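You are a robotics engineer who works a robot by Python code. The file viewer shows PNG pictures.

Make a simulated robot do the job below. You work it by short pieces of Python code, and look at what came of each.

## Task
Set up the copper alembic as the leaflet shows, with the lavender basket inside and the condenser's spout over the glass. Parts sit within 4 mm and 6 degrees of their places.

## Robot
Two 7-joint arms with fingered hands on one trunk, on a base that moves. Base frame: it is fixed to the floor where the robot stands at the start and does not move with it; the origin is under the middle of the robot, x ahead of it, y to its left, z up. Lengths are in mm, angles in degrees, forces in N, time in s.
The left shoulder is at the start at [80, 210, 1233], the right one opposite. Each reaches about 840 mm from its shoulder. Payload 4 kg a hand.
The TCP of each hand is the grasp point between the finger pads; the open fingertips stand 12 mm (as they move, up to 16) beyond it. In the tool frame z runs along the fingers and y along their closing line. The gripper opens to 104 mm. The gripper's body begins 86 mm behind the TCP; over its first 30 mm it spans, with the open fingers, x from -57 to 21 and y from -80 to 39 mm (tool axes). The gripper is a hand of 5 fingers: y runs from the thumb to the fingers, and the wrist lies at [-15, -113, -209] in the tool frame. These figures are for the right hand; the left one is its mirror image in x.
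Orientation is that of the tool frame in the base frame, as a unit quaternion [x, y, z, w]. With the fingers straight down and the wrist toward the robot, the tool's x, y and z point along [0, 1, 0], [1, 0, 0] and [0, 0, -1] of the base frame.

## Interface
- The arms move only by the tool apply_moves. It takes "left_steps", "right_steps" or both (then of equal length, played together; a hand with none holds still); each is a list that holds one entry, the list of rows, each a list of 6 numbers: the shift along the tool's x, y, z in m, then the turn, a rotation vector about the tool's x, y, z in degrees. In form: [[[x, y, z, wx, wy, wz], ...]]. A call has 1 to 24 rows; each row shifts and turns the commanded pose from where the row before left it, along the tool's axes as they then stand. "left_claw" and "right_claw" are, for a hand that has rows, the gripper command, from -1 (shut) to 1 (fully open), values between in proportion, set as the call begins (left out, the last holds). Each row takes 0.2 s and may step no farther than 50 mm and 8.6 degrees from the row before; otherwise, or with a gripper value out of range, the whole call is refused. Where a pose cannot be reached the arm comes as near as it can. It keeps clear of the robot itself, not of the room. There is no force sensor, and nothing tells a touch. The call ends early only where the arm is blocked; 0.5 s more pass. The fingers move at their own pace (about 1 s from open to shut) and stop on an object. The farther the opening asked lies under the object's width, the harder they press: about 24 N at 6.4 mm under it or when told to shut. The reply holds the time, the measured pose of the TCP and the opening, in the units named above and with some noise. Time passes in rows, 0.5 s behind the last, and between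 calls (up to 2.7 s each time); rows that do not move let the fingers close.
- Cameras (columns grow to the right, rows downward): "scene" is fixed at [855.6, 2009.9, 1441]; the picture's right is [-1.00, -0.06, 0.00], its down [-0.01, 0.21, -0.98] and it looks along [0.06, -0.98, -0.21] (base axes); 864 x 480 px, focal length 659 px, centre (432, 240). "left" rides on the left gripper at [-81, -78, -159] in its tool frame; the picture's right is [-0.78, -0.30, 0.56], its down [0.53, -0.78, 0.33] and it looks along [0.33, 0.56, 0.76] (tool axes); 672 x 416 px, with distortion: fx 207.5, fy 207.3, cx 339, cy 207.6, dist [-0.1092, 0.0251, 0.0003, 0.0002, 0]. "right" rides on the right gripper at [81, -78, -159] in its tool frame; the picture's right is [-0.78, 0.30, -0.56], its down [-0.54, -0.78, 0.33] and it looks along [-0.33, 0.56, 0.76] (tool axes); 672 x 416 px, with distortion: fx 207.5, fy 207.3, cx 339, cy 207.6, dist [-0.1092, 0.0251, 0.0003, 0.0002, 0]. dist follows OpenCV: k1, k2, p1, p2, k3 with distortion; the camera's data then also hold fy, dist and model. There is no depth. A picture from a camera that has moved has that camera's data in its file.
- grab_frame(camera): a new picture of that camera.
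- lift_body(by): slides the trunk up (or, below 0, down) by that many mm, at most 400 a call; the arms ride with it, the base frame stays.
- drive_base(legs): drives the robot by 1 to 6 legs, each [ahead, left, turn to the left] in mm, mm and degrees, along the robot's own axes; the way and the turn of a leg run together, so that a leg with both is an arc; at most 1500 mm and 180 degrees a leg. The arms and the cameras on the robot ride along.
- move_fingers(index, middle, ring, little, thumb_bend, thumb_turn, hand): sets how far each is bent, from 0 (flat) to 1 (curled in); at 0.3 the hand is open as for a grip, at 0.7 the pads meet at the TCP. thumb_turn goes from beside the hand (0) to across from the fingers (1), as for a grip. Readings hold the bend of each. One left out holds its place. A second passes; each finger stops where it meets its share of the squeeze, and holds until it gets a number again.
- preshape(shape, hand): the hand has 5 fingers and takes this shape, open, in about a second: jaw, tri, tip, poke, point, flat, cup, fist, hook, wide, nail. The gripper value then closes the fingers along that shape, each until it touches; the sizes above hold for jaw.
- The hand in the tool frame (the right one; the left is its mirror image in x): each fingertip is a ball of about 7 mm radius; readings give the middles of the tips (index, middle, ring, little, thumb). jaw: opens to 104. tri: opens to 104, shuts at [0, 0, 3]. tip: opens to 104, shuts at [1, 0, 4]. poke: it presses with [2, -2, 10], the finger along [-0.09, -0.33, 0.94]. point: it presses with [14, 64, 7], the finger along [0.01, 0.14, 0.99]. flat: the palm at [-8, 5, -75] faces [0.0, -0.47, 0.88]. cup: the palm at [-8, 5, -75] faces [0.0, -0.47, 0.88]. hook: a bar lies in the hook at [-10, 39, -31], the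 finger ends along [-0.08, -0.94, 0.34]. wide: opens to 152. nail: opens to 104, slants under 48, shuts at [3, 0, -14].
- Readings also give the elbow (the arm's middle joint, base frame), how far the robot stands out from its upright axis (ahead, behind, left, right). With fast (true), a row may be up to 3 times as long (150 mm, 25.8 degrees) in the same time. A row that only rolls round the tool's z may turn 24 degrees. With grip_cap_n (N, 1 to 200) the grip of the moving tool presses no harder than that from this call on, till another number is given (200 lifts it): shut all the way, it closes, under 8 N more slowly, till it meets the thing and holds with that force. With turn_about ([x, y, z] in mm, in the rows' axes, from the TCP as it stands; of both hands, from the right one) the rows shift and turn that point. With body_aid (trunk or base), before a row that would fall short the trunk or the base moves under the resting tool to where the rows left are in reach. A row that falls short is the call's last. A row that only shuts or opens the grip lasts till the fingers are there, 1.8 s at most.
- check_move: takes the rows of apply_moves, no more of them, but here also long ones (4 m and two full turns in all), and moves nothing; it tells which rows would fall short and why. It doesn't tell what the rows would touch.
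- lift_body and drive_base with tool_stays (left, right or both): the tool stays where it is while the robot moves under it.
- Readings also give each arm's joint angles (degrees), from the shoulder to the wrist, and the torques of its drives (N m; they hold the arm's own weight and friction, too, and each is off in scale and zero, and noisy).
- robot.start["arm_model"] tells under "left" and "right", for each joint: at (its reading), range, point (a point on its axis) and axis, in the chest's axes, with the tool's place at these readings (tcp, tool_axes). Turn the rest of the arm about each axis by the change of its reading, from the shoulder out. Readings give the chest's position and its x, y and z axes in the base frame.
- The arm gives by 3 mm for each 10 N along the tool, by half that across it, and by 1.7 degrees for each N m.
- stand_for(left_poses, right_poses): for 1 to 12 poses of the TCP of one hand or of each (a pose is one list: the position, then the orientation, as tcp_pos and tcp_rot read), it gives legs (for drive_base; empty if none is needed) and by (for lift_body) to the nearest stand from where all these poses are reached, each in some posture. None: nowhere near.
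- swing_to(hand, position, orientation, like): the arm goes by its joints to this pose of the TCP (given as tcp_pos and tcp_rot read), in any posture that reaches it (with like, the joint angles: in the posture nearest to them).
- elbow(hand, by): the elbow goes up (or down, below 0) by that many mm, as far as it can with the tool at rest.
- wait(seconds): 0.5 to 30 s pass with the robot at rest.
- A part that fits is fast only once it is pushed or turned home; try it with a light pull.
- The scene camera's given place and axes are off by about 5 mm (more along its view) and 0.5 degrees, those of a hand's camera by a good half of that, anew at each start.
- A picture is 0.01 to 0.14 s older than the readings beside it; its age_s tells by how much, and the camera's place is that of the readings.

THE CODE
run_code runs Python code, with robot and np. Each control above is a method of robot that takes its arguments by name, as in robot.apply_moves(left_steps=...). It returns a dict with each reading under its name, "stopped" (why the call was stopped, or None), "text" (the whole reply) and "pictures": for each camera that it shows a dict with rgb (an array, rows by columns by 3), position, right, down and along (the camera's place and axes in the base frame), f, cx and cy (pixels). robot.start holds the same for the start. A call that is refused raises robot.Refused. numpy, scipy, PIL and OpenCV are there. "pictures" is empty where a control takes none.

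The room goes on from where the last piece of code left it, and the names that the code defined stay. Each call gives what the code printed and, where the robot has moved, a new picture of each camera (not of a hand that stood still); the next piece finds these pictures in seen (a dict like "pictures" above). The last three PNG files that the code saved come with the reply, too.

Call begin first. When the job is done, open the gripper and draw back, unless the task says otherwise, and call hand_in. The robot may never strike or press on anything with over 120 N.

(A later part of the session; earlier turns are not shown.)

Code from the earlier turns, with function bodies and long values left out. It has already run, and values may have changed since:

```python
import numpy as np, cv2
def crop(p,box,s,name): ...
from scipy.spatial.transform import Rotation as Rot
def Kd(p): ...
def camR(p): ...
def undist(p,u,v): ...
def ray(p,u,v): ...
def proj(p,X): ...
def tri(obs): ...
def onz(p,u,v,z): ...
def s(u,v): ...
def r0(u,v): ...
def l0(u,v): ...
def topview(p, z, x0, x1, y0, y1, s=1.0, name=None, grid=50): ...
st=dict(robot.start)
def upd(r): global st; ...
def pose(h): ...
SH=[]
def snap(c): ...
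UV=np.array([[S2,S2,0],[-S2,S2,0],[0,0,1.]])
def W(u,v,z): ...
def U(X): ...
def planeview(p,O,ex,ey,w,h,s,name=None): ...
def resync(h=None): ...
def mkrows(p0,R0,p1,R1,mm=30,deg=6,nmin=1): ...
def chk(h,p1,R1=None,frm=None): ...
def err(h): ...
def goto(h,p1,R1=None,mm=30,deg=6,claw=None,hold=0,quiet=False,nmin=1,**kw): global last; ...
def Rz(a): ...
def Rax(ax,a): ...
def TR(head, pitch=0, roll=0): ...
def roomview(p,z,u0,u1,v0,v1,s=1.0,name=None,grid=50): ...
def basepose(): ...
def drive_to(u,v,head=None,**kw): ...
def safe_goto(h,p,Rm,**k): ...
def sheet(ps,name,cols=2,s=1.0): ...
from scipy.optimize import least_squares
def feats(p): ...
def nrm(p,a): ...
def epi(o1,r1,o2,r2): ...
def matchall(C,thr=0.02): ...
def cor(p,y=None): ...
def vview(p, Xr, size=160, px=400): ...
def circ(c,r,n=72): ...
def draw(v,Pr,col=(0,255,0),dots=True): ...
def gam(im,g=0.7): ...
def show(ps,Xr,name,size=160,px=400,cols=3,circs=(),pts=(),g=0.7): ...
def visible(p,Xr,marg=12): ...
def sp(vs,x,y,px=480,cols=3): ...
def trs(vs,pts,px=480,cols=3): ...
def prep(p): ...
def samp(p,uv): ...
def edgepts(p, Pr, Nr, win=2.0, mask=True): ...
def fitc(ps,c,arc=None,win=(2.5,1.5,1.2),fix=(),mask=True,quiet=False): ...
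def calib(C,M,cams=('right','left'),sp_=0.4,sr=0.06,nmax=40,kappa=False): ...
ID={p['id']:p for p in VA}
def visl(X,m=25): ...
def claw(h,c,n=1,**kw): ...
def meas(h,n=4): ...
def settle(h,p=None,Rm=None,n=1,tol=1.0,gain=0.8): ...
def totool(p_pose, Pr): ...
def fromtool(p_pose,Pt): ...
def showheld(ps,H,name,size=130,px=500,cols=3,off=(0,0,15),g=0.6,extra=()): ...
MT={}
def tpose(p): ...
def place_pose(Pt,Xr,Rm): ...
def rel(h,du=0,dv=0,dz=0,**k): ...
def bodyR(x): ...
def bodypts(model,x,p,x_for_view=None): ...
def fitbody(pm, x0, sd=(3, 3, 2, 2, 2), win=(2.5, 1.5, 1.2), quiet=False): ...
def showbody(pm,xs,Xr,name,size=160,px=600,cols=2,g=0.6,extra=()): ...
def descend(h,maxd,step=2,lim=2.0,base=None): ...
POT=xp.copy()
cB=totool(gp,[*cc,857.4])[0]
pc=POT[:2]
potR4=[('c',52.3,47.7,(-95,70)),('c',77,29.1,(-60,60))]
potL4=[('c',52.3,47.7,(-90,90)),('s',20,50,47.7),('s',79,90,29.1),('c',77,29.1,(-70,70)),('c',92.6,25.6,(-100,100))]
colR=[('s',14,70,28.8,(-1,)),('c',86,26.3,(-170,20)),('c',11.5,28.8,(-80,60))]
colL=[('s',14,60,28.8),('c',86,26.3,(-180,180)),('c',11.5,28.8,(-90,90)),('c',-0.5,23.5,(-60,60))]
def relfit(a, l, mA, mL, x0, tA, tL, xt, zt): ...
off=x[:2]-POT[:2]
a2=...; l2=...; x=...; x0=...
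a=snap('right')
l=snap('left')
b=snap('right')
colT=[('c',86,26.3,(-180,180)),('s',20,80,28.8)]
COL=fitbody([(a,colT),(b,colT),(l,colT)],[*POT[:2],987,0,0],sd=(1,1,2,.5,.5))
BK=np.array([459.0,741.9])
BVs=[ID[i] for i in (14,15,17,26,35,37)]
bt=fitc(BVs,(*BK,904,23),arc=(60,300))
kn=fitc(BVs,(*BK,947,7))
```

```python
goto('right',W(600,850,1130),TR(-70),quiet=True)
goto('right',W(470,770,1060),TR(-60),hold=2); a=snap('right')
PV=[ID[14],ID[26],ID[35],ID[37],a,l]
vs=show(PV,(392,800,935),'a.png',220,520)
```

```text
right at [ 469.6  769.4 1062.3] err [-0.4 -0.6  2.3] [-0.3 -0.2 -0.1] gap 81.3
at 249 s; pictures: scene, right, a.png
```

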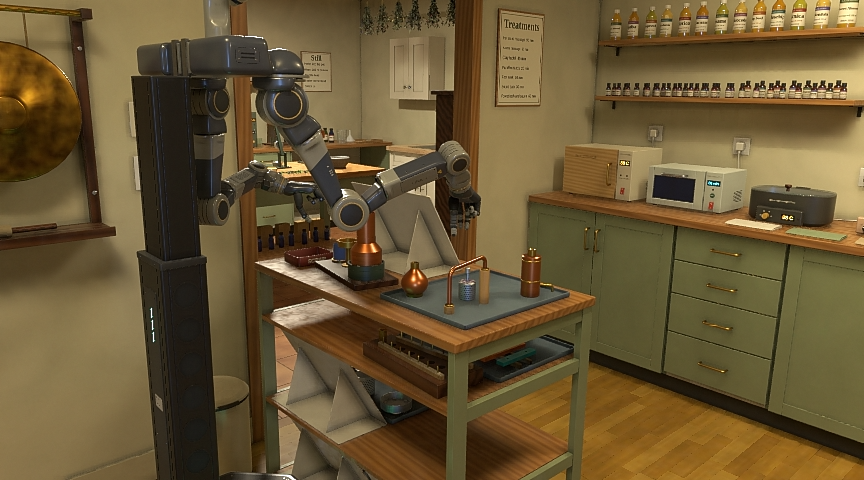

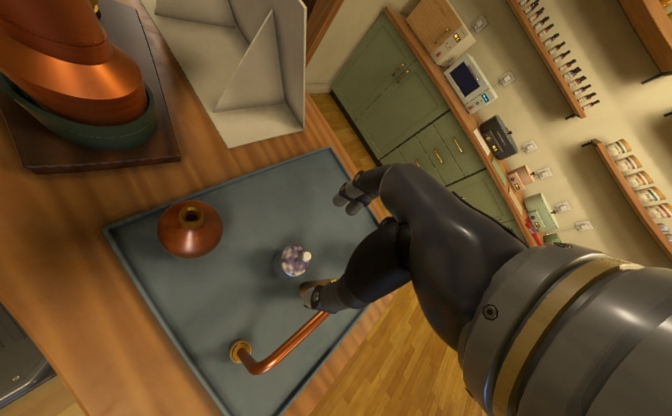

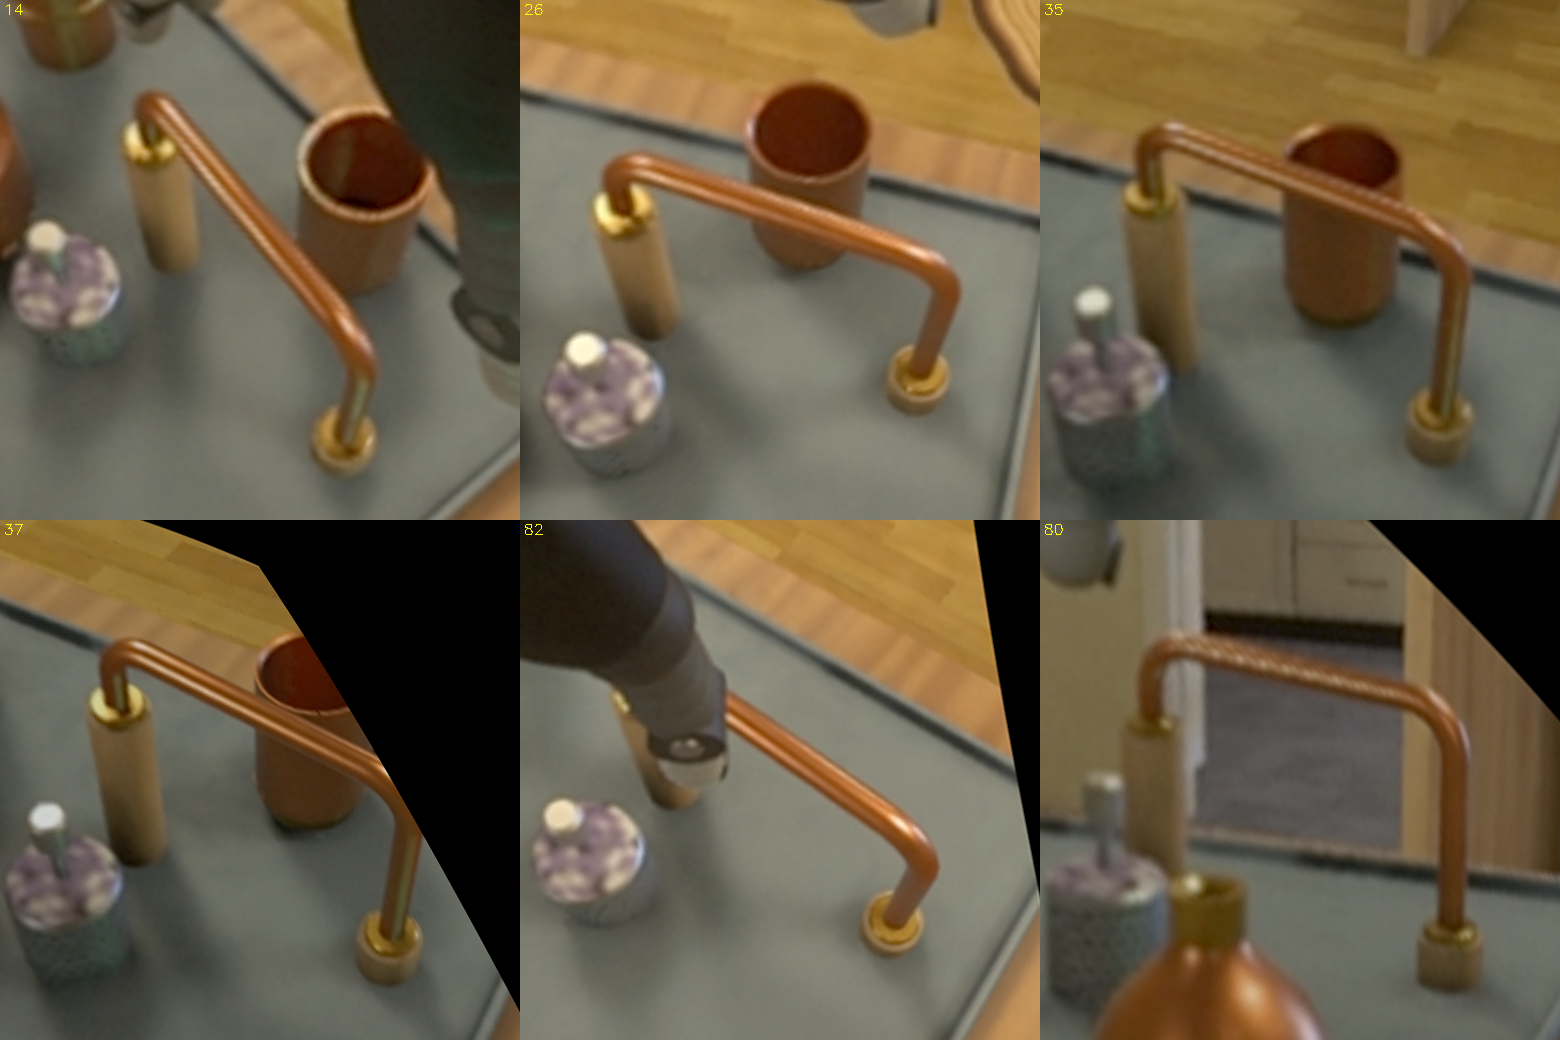

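```python
A_,e=trs(vs,[(149,145),(624,210),(1152,196),(118,704),(1153,722)],520); print(A_,e)
B_,e=trs(vs,[(345,436),(920,372),(1441,410),(391,932),(894,922),(1450,933)],520); print(B_,e)
def pipeline(sh,n=60):
    # local: x from leg A to leg B, z up, origin at collar A top. sh=(span,hA,hB,zB,rb)
    span,hA,hB,zB,rb=sh
    V=[np.array([0,0,2.]),np.array([0,0,hA]),np.array([span,0,hB]),np.array([span,0,zB+2])]
    pts=[V[0]]
    for i in (1,2):
        d0=V[i-1]-V[i]; d0/=np.linalg.norm(d0); d1=V[i+1]-V[i]; d1/=np.linalg.norm(d1)
        a=V[i]+d0*rb; b=V[i]+d1*rb
        for t in np.linspace(0,1,9): pts.append((1-t)**2*a+2*t*(1-t)*V[i]+t*t*b)
    pts.append(V[3]); pts=np.array(pts); s=np.r_[0,np.cumsum(np.linalg.norm(np.diff(pts,axis=0),axis=1))]
    q=np.linspace(0,s[-1],n); return np.stack([np.interp(q,s,pts[:,k]) for k in range(3)],1)
def pipeR(x): return Rot.from_rotvec(np.radians([x[3],x[4],0])).as_matrix()@Rz(x[5])
def pipesil(x,sh,r,p,n=90):
    C=pipeline(sh,n)@pipeR(x).T+x[:3]; t=np.gradient(C,axis=0); t/=np.linalg.norm(t,axis=1,keepdims=True)
    w=C-U(p['position']); w/=np.linalg.norm(w,axis=1,keepdims=True); nn=np.cross(t,w); sn=np.linalg.norm(nn,axis=1,keepdims=True); nn/=sn
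    return np.vstack([C+r*nn,C-r*nn]),np.vstack([t,t]),np.r_[sn[:,0],sn[:,0]]>0.4
def fitpipe(ps,x0,sh0,r0,sd,sdsh,win=(2.5,1.5,1.2),keep=None):
    z0=np.r_[x0,sh0,r0].astype(float); z=z0.copy(); sd=np.r_[sd,sdsh].astype(float); ps=[cor(p) for p in ps]
    for w in win:
        D=[]
        for k,p in enumerate(ps):
            Pp,t,g=pipesil(z[:6],z[6:11],z[11],p); e,n,ok=edgepts(p,Pp,Pp+0.3*t,w,False); ok&=g
            if keep is not None and keep[k] is not None: ok&=np.r_[keep[k],keep[k]]
            D.append((p,ok,e,n))
        def res(z):
            e=np.concatenate([np.sum((proj(p,pipesil(z[:6],z[6:11],z[11],p)[0]@UV.T)-e)*n,1)[ok] for p,ok,e,n in D])/0.3
            return np.concatenate([np.sign(e)*np.sqrt(np.log1p(e*e))*0.5,(z-z0)/sd])
        s=least_squares(res,z); z=s.x
    print('  pipe',np.round(z,1),'sd',np.round(np.sqrt(np.diag(np.linalg.inv(s.jac.T@s.jac))),1)[:6],'n',len(s.fun)-12); return z[:6],z[6:11],z[11]
def showpipe(ps,x,sh,r,Xr,name,size=220,px=520,cols=3,extra=()):
    vs=[]
    for p in ps:
        p=cor(p); v=vview(p,Xr,size,px); v['rgb']=gam(v['rgb'],0.65); Pp,t,g=pipesil(np.array(x),sh,r,p); draw(v,Pp[g])
        for c in ([0,0,0],[sh[0],0,sh[3]]): draw(v,circ(c,10,16)@pipeR(x).T+x[:3],(0,255,255))
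        for c in extra: draw(v,circ(c[:3],c[3],20),(255,0,255))
        vs.append(v)
    sheet(vs,name,cols); return vs
d=B_-A_; xq=np.r_[A_,0,0,np.degrees(np.arctan2(d[1],d[0]))]; sh=np.array([np.hypot(*d[:2]),38,20,d[2],18]); print(xq,sh)
xq,sh,rp=fitpipe(PV+[ID[15],ID[17],ID[36]],xq,sh,6,(2,2,.01,.01,.01,2),(3,6,6,.01,5,1),win=(4,3,2,1.5,1.2))
showpipe(PV,xq,sh,rp,(392,800,935),'a.png');
```

```text
[401.3 736.3 956.3] [0.7, 0.8, 0.5, 0.4, 0.0]
[398.8 870.2 878.4] [0.5, 0.1, 0.2, 0.8, 0.9, 0.6]
[401.3 736.3 956.3   0.    0.   91.1] [133.9  38.   20.  -77.9  18. ]
  pipe [398.2 734.  956.3  -0.   -0.   89.8 135.8  38.3  17.8 -77.9  27.6   5.1] sd [0.2 0.2 0.  0.  0.  0.1] n 1127
at 249 s; pictures: a.png
```

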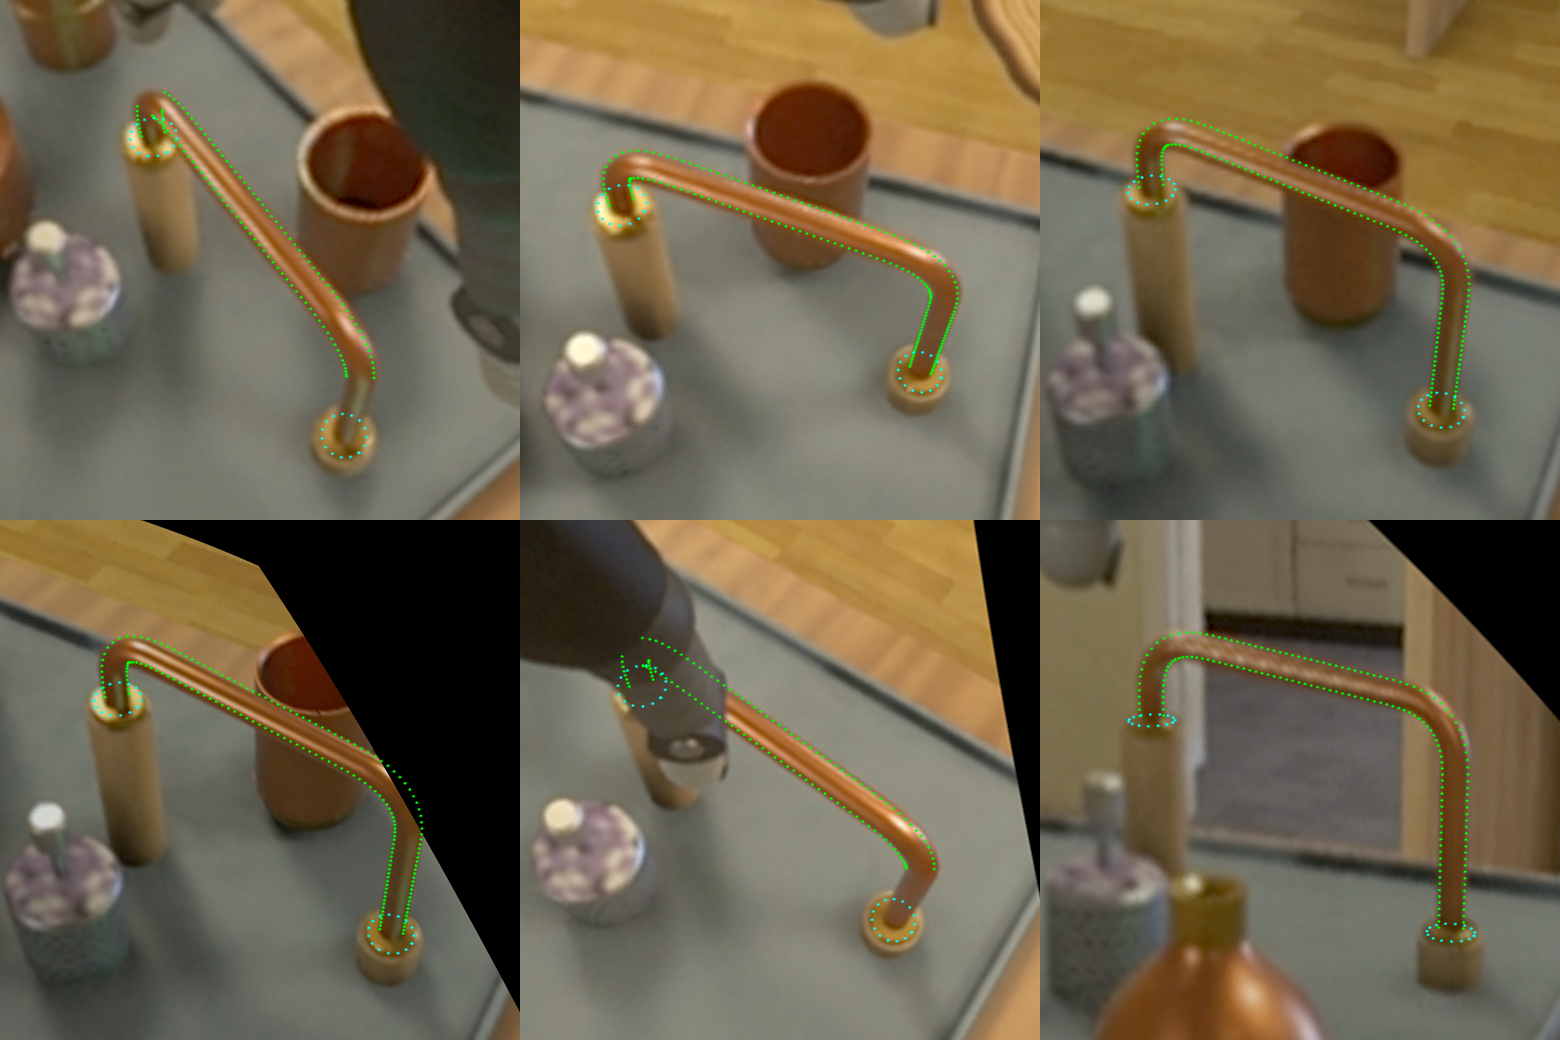

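```python
PIPE0=xq.copy()
claw('right',-0.72,n=2); claw('right',-0.3,n=2)
Rk=TR(-62); BK=np.array([459.0,741.6])
goto('right',W(*BK,1010),Rk,mm=20,hold=2); settle('right'); a=snap('right')
goto('right',W(*BK,972),mm=10,hold=2); b=snap('right'); l=snap('left')
bskV=[('c',89.3,7,(-180,180)),('c',47,24,(-180,180)),('c',0,24,(-70,70))]
for p in (a,b): fitbody([(p,bskV)],[*BK,857.4,0,0],sd=(2,2,.5,.01,.01))
showbody([(a,bskV),(b,bskV),(l,bskV)],[[*BK,857.4,0,0]],(*BK,935),'a.png',size=170,px=520,cols=3);
```

```text
claw -0.72 gap 13.4 [[9.8, 14.4, 4.3], [-8.3, 14.2, 3.4], [-25.0, -6.8, -55.9], [-36.8, -8.4, -61.9], [-0.9, -14.6, 2.8]]
claw -0.3 gap 35.8 [[8.6, 25.0, 4.0], [-9.4, 25.0, 4.1], [-25.5, -6.9, -54.4], [-36.8, -8.4, -61.9], [0.6, -25.8, 3.2]]
right at [ 457.7  741.5 1011.5] err [-1.3 -0.1  1.5] [-0.1 -0.1 -0.2] gap 35.8
right settled err [ 1.3 -1.3 -1.2] [-0.  -0.2  0.2]
right at [459.8 741.6 971.6] err [ 0.8  0.  -0.4] [-0.  -0.2  0.2] gap 35.8
  body [457.9 742.3 857.3  -0.   -0. ] sd [0.2 0.3 0.5 0.  0. ] n 77
  body [458.9 741.2 857.4  -0.   -0. ] sd [1.  1.1 0.5 0.  0. ] n 6
at 255 s; pictures: scene, right, a.png
```

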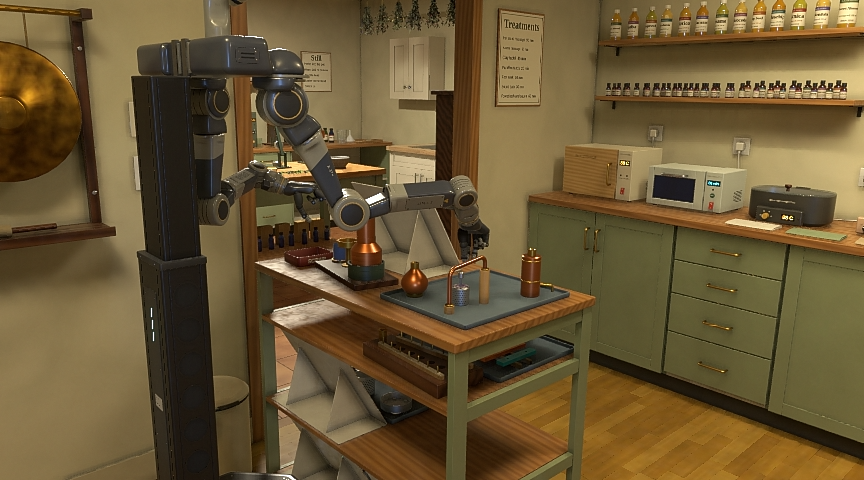

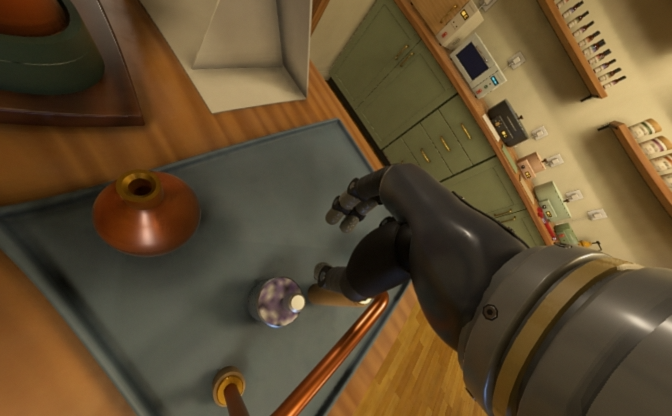

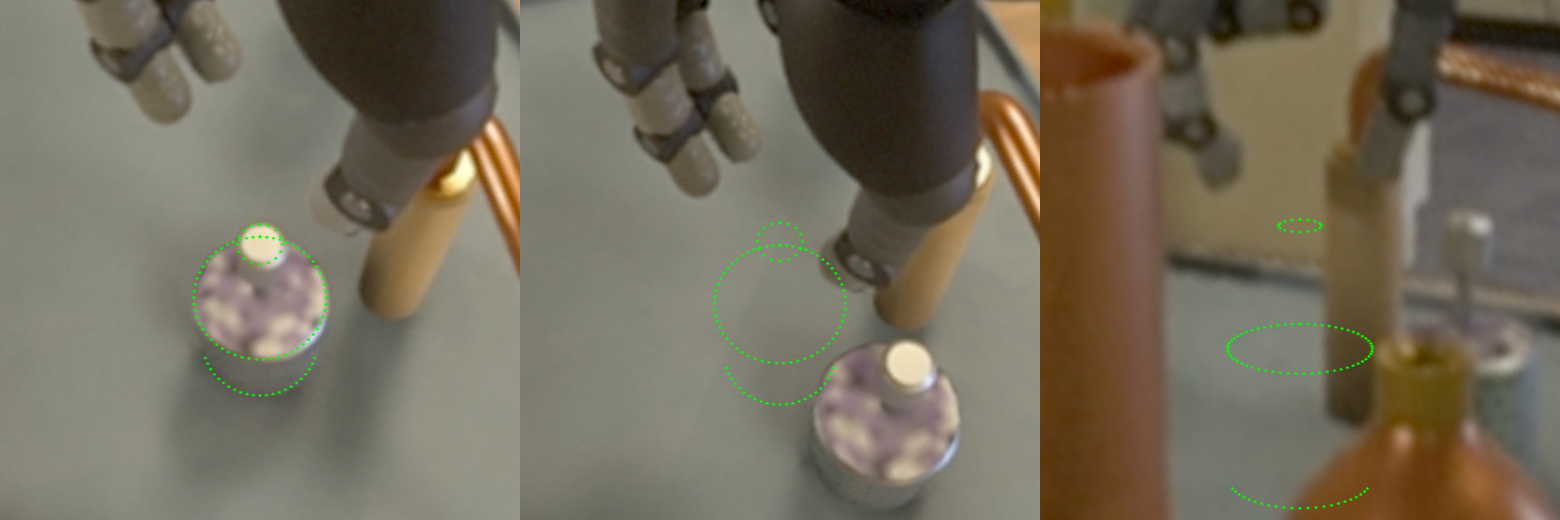

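```python
def trp(vs,pts,px): return trs(vs,pts,px,3)
vs=[vview(cor(p),(*BK,935),170,520) for p in (a,b,l)]
print(trs(vs,[(909,362),(1468,218)],520))
goto('right',W(459,760,1040),mm=15,hold=2); c=snap('right'); upd(robot.wait(seconds=2)); d=snap('right'); l2=snap('left')
goto('right',W(470,810,1040),TR(-85),mm=20,hold=2); e=snap('right')
vs=show([b,c,d,e,l,l2],(460,800,915),'a.png',260,520,circs=[(574.8,840.1,953.4,12.5),(398.2,734,955,10),(398.7,870,877,10)])
```

```text
(array([436.7, 791.4, 950.3]), [0.1, 0.1])
right at [ 461.1  759.5 1040.8] err [ 2.1 -0.5  0.8] [-0.1 -0.1  0.2] gap 35.8
right at [ 470.5  809.5 1040.8] err [ 0.5 -0.5  0.8] [-0.2 -0.1  0.3] gap 35.8
at 260 s; pictures: scene, right, a.png
```

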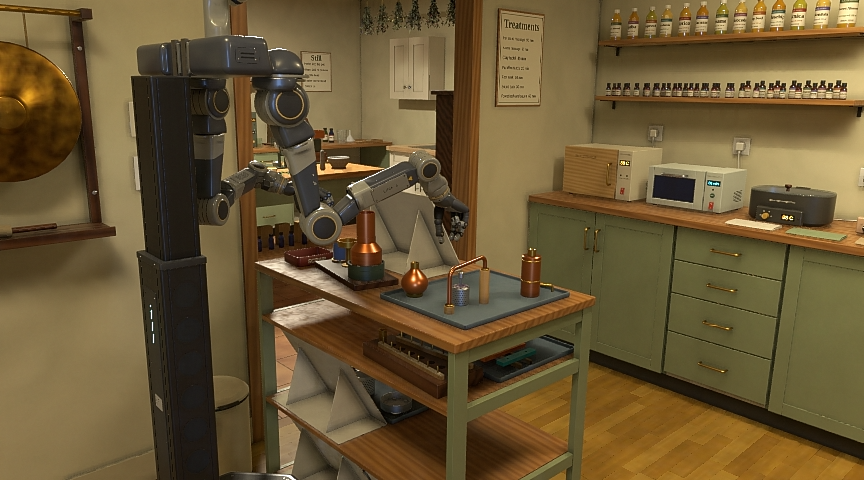

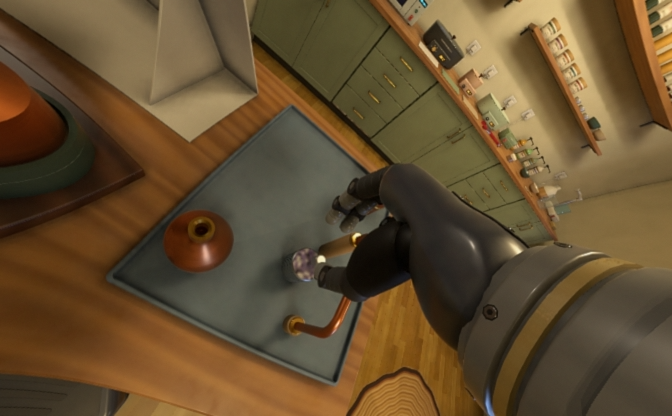

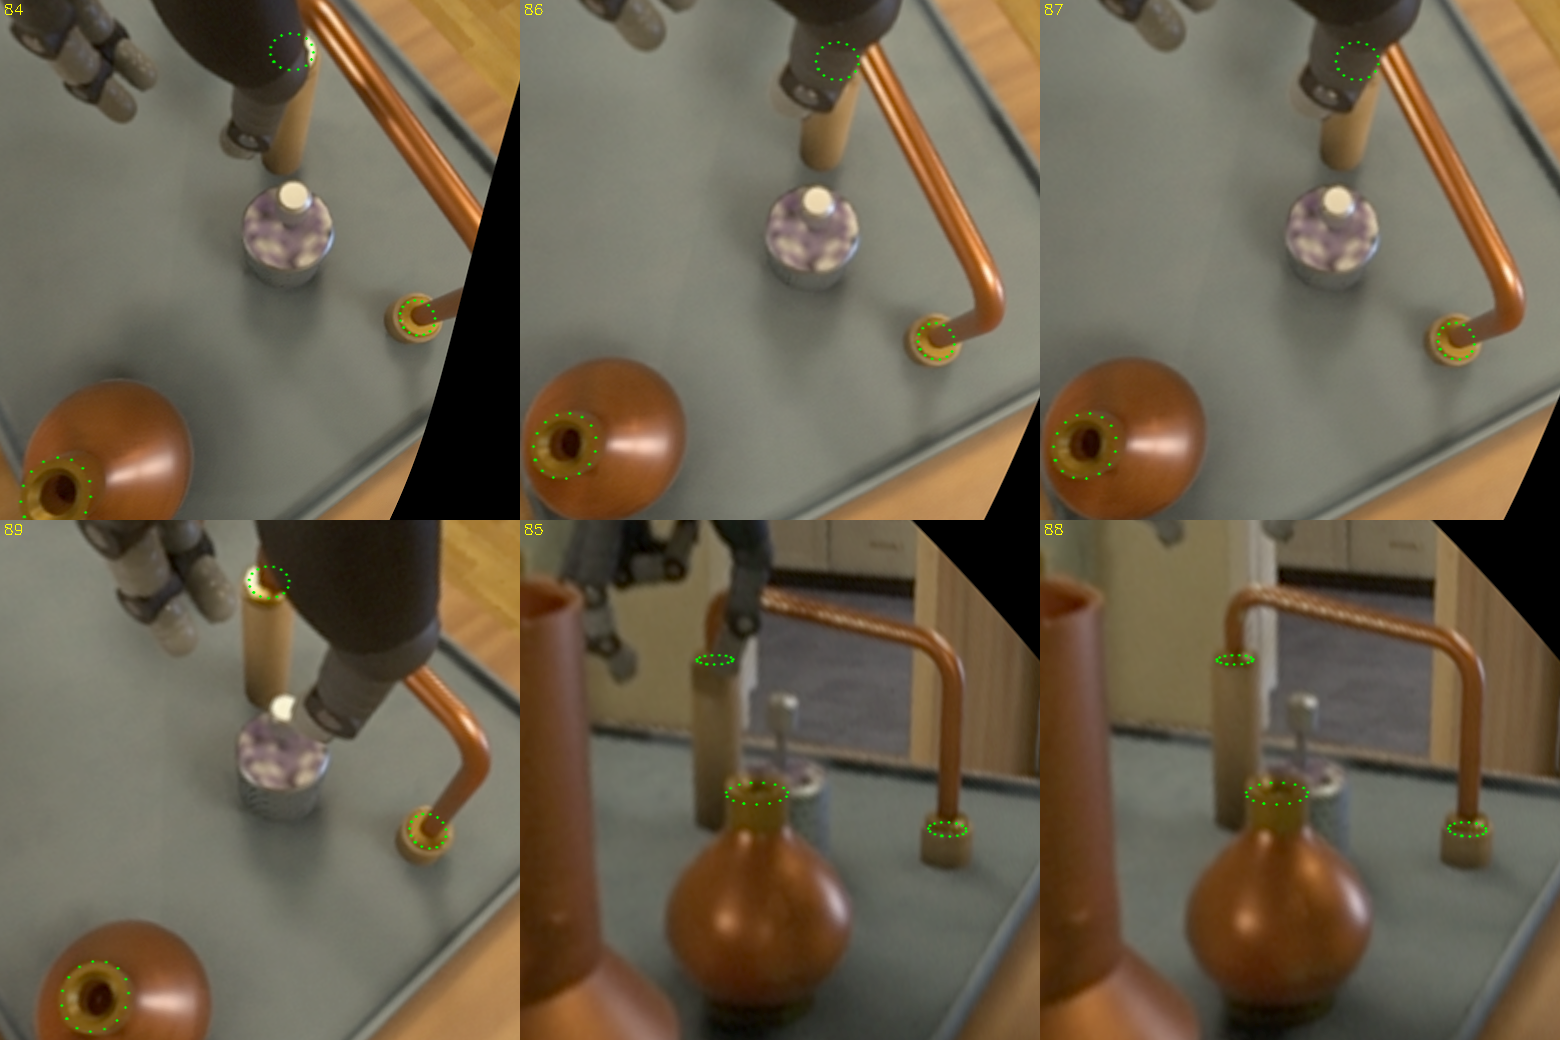

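```python
X,e_=trs(vs,[(293,196),(817,202),(1337,202),(284,707),(783,699),(1303,699)],520); print(X,e_)
xk=fitbody([(p,bskV) for p in (b,c,d)]+[(l2,[('s',74,87,7.5),('c',89.3,7,(90,270))])],[*X[:2],857.4,0,0],sd=(3,3,1,.01,.01)); BK=xk[:2]
goto('right',W(480,860,1190),TR(-85),quiet=True)
goto('left',W(1010,880,1130),TR(-115,20),quiet=True); goto('left',W(960,880,1220),TR(-90,0),quiet=True)
drive_to(560,1340,-90)
claw('left',-0.3,n=2)
Rk=TR(-90)
print(chk('left',W(*BK,1100),Rk)[:100])
goto('left',W(560,840,1180),Rk,quiet=True)
goto('left',W(*BK,1060),Rk,mm=25,hold=2); settle('left'); a=snap('left'); print(U(st['left_elbow']))
goto('left',W(*BK,1010),Rk,mm=15,hold=2); b=snap('left')
showbody([(a,bskV),(b,bskV)],[[*BK,857.4,0,0]],(*BK,945),'a.png',size=170,px=600);
```

```text
[437.1 791.5 949.7] [0.4, 0.3, 0.3, 0.7, 0.4, 0.4]
  body [436.5 791.2 858.   -0.   -0. ] sd [0.2 0.2 0.6 0.  0. ] n 224
base [ 559.  1338.1  -90.3]
claw -0.3 gap 36.9 [[-9.0, 26.0, 3.9], [8.8, 26.0, 3.9], [24.9, -6.3, -54.9], [37.0, -8.2, -62.3], [0.3, -26.2, 3.1]]
every row is in reach
left fingertips at the last pose, as now bent (base frame): [[843.0, 241.0, 10
left at [ 434.5  791.3 1060.6] err [-2.   0.1  0.6] [ 0.  -0.1  0.1] gap 36.6
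left settled err [-0.4  0.6  0.1] [ 0.  -0.1  0.1]
[ 739.2  988.3 1279.8]
left at [ 436.1  791.  1011. ] err [-0.4 -0.2  1. ] [ 0.  -0.1  0.1] gap 36.6
at 278 s; pictures: scene, right, left, a.png
```

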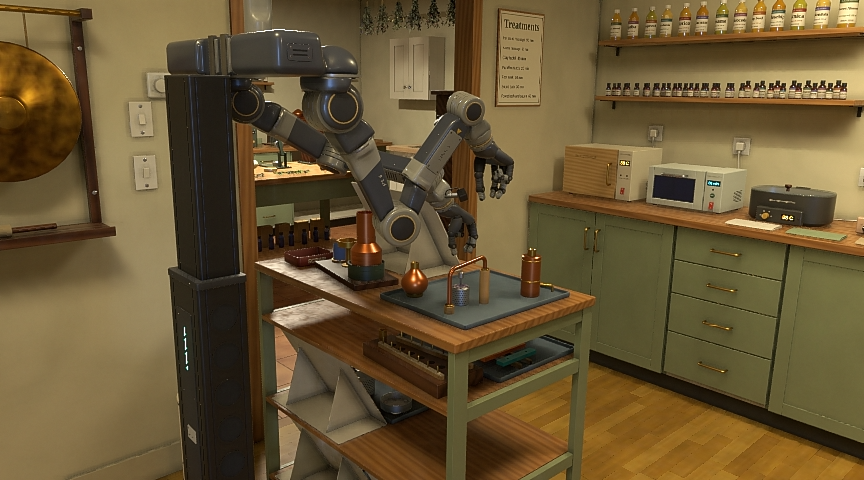

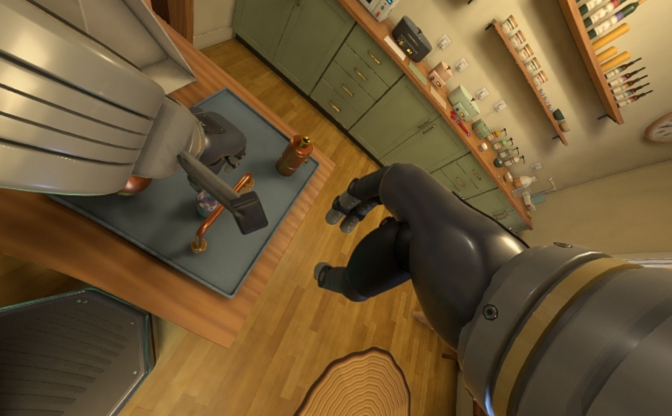

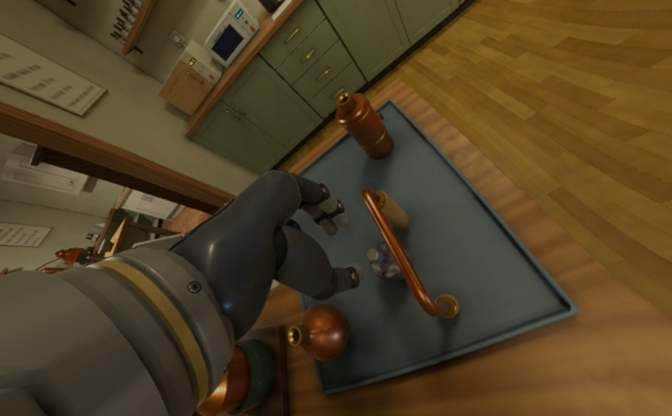

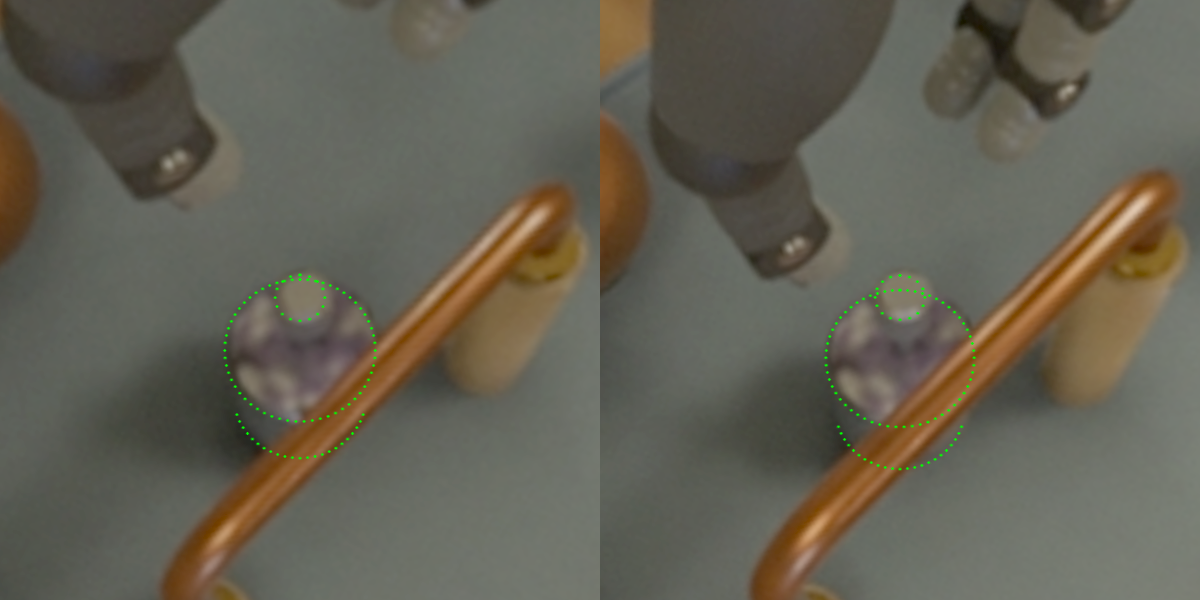

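```python
BK=np.array([436.5,790.4])
goto('left',place_pose([0,2,0],(*BK,968),Rk),Rk,mm=10,hold=2); a=snap('left')
goto('right',W(270,800,1090),TR(-70,10),hold=2); rr=snap('right')
showbody([(a,bskV),(rr,bskV)],[[*BK,857.6,0,0]],(*BK,955),'a.png',size=150,px=650);
```

```text
left at [437.3 792.  968.7] err [ 0.8 -0.4  0.7] [ 0.  -0.1  0.1] gap 36.6
right at [ 268.7  798.5 1090.5] err [-1.3 -1.5  0.5] [ 0.2 -0.1 -0.2] gap 35.8
at 282 s; pictures: scene, right, left, a.png
```

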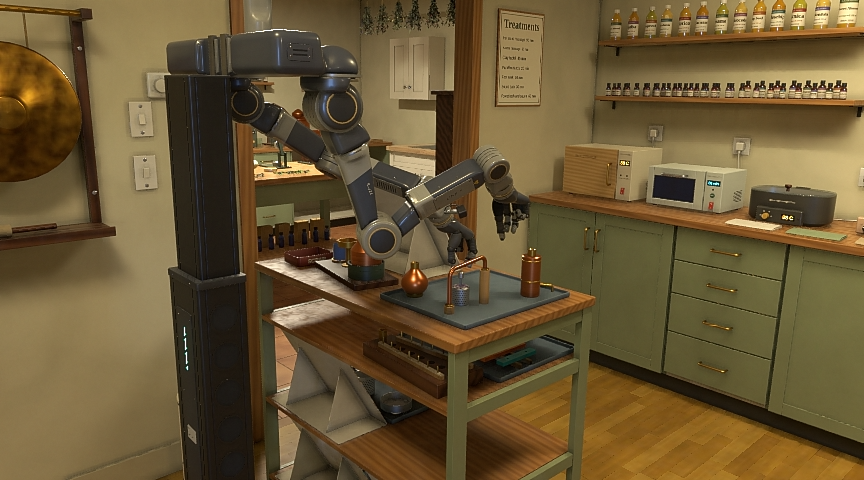

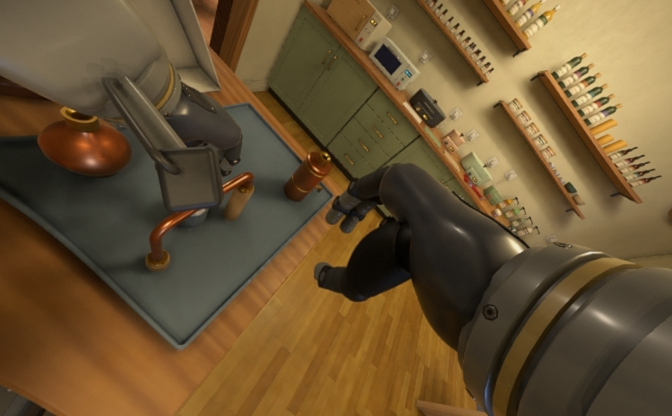

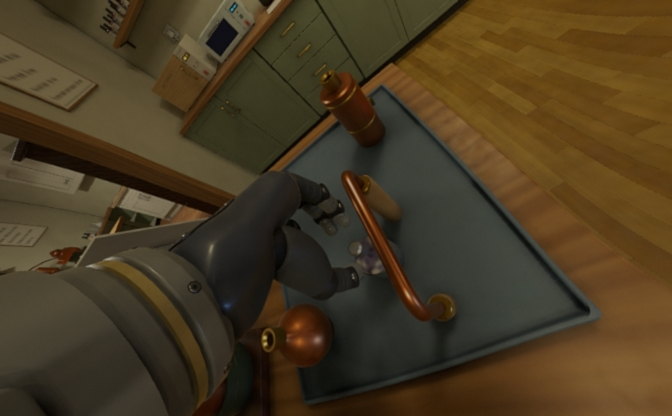

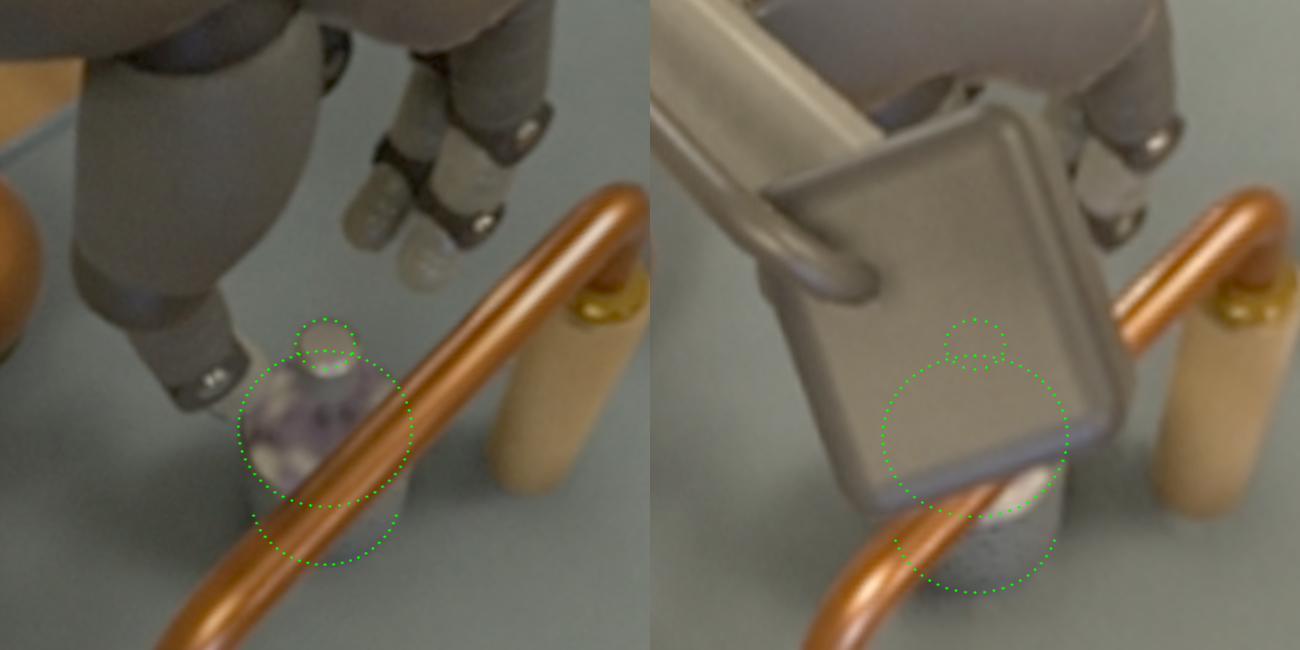

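```python
goto('right',W(170,820,1110),TR(-80,10),quiet=True)
goto('left',place_pose([0.3,2,0],(*BK,943),Rk),Rk,mm=6,hold=2); pre=snap('left')
claw('left',-1,grip_cap_n=8); r=claw('left',-1,n=3); post=snap('left')
rel('left',0,0,8,mm=3,hold=2); a=snap('left'); print(st['left_fingertips'])
gp=tpose(pre); HB=[totool(gp,circ(c[:3],c[3],n)) for c,n in (((*BK,946.9,7),14),((*BK,904.6,24),36),((*BK,857.6,24),36))]
kB=totool(gp,[*BK,857.6])[0]; print(kB)
vs=showheld([pre,post,a],HB,'a.png',size=110,px=520,cols=3,off=(0,0,25))
```

```text
left at [435.3 792.1 942.5] err [-0.9 -0.3 -0.5] [ 0.  -0.1  0.1] gap 36.6
claw -1 gap 8.6 [[-8.5, 7.6, 4.4], [8.0, 11.0, 4.1], [24.2, -6.9, -60.3], [36.7, -7.3, -65.5], [-0.9, -14.0, 3.6]]
claw -1 gap 8.3 [[-8.5, 7.6, 4.4], [8.5, 10.4, 4.4], [24.3, -4.9, -65.8], [36.4, -6.6, -69.8], [-0.9, -14.0, 3.6]]
left at [435.7 792.9 951.4] err [-0.5  0.5  0.4] [ 0.  -0.1  0.1] gap 8.3
[[-8.5, 7.6, 4.4], [8.5, 10.4, 4.4], [25.4, -5.3, -65.8], [37.3, -5.7, -70.6], [-0.9, -14.0, 3.6]]
[ 0.5  3.1 85.1]
at 289 s; pictures: scene, right, left, a.png
```

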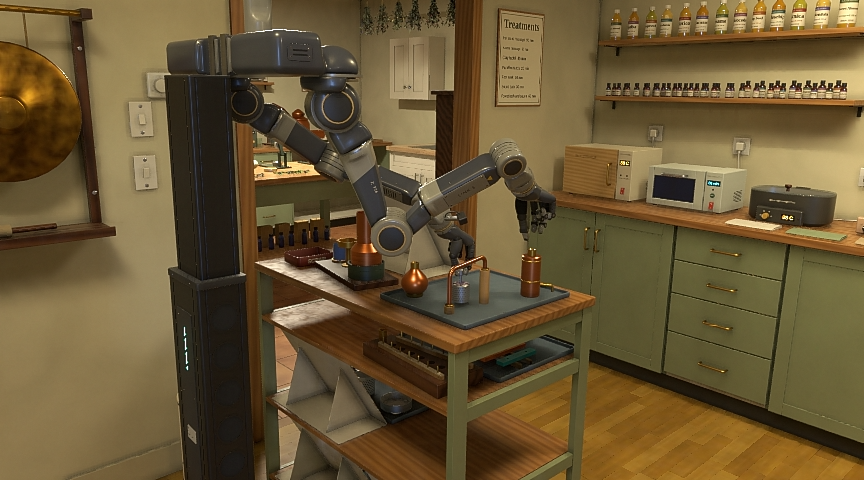

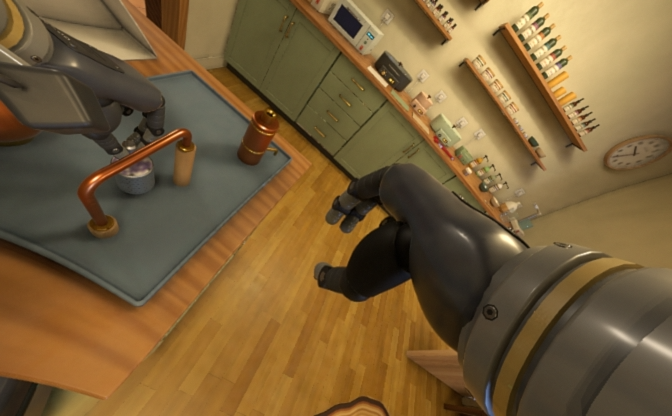

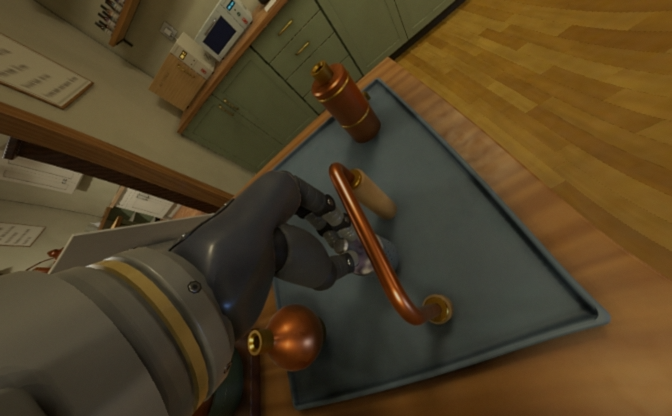

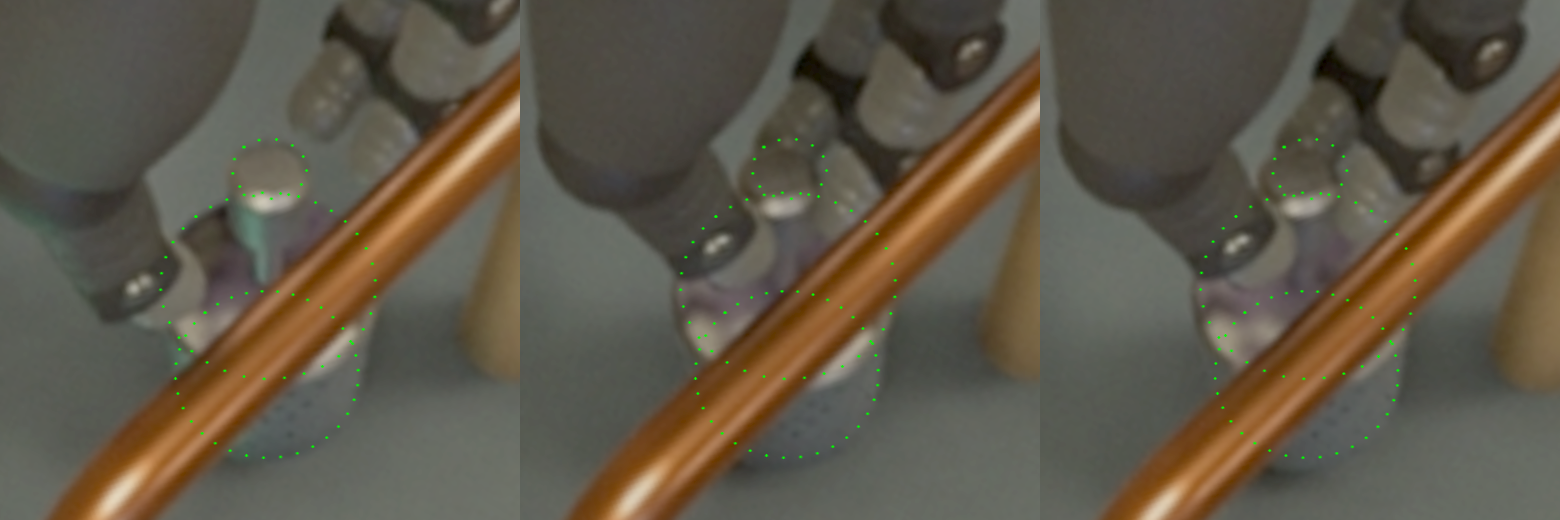

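```python
def campose(h,p,Rm):
    t,Rc_=MT[h]; Rr=Rm@Rc_; q=dict(SH[[k for k in range(len(SH)) if SH[k]['cam']==h][-1]]); q.pop('_g',None)
    q['position']=np.array(p)+Rm@t; q['right'],q['down'],q['along']=Rr.T; return q
rel('left',22,0,12,mm=6,quiet=True); rel('left',10,0,100,mm=20,quiet=True); a=snap('left')
goto('left',W(520,820,1200),mm=25,quiet=True)
Rk2=TR(-110); cpos=np.array([783.6,860.6])
goto('left',place_pose(kB,(*cpos,1115),Rk2),Rk2,mm=25,hold=2); settle('left'); print(U(st['left_elbow']))
ob=(W(590,770,1075),TR(-35,30)); q=campose('right',*ob); print(U(q['position']),proj(q,W(*cpos,1075)),proj(q,W(*cpos,1180)),chk('right',*ob)[:200])
b=snap('left')
vs=showheld([a,b],HB,'a.png',size=130,px=600,cols=2,off=(0,0,45),extra=[(*cpos,1074,26.3)])
```

```text
left at [ 784.8  863.3 1200.2] err [ 0.6 -0.4  0.1] [-0.   0.2  0.2] gap 8.2
left settled err [ 0.6 -0.4  0.1] [-0.   0.2  0.2]
[1024.7 1161.7 1278.2]
[ 516.   921.2 1174.8] [[209.1 106. ]] [[254.   15.2]] every row is in reach
right fingertips at the last pose, as now bent (base frame): [[973.0, 106.0, 1084.0], [955.0, 103.0, 1084.0], [930.0, 157.0, 1119.0], [918.0, 159.0, 1125.0], [957.0, 149.0, 1060.
at 297 s; pictures: scene, left, a.png
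```

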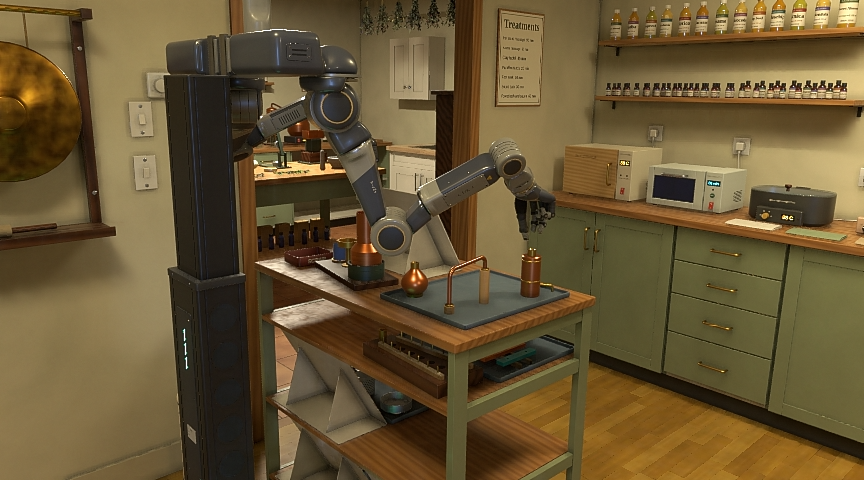

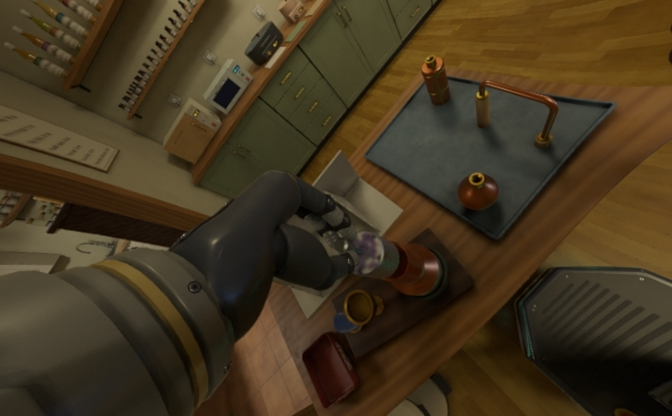

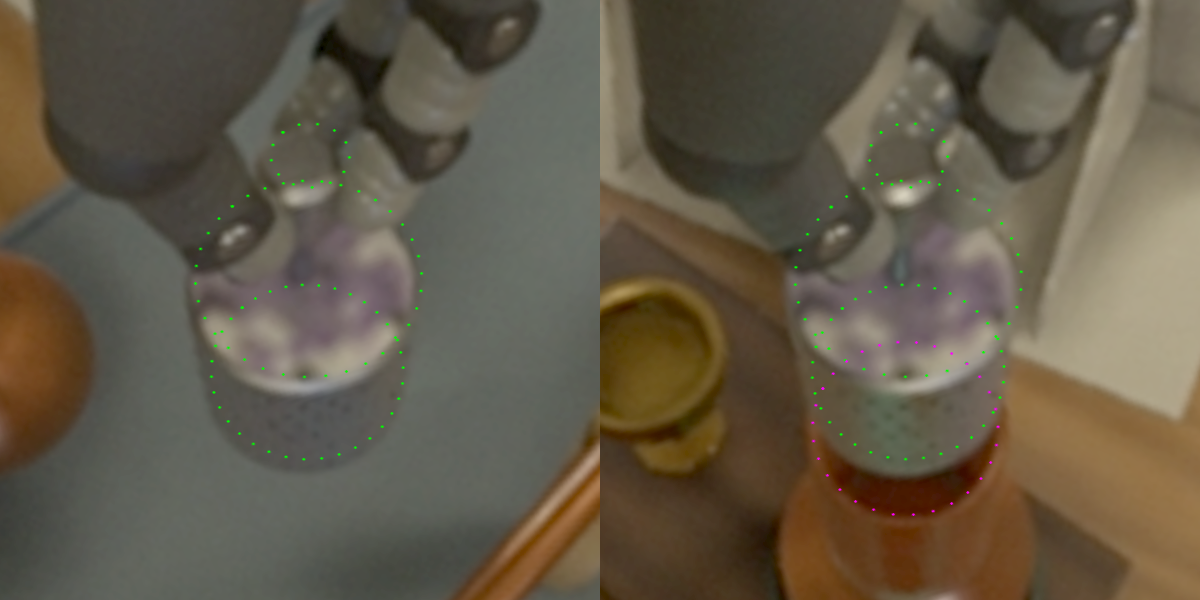

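```python
goto('right',W(400,800,1110),TR(-55,20),quiet=True); goto('right',*ob,hold=1); print(U(st['right_elbow']))
goto('left',place_pose(kB,(*cpos,1092),Rk2),Rk2,mm=8,hold=3)
a=snap('left'); l=snap('right'); x0=np.r_[fromtool(tpose(a),kB+[0,-3,0])[0],0,0]; print(x0,st['left_fingertips'])
bskA=[('c',47,24,(-60,130)),('c',0,24,(-80,80)),('s',3,45,24)]
bskS=[('s',2,45,24),('c',0,24,(-80,80)),('c',47,24,(-90,90)),('s',52,68,2.5)]
colA=[('s',25,80,28.8),('c',86,26.3,(-70,70)),]; colS=[('s',20,82,28.8),('c',86,26.3,(-100,100))]
COL=np.array([783.6,860.6,987.8,0,0])
potA=[('c',52.3-83,47.7,(-90,90))]
x=fitbody([(a,bskA),(l,bskS)],x0,sd=(4,4,3,3,3),win=(4,3,2,1.5,1.2))
showbody([(a,bskA,colA+potA),(l,bskS,colS+potA)],[x,COL],(*cpos,1110),'a.png',size=160,px=720);
```

```text
right at [ 588.2  768.3 1076.9] err [-1.8 -1.7  1.9] [ 0.2 -0.2 -0.4] gap 35.8
[ 369.5 1162.8 1118.8]
left at [ 784.5  863.7 1176.4] err [ 0.3 -0.  -0.7] [0.  0.4 0.2] gap 8.2
[ 783.6  863.1 1092.     0.     0. ] [[-8.5, 7.6, 4.4], [8.5, 10.4, 4.4], [25.4, -5.3, -65.8], [37.3, -5.7, -70.6], [-0.9, -14.0, 3.6]]
  body [ 781.3  865.1 1091.8    2.7    1.1] sd [0.2 0.2 0.2 0.3 0.4] n 138
at 304 s; pictures: scene, right, left, a.png
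```

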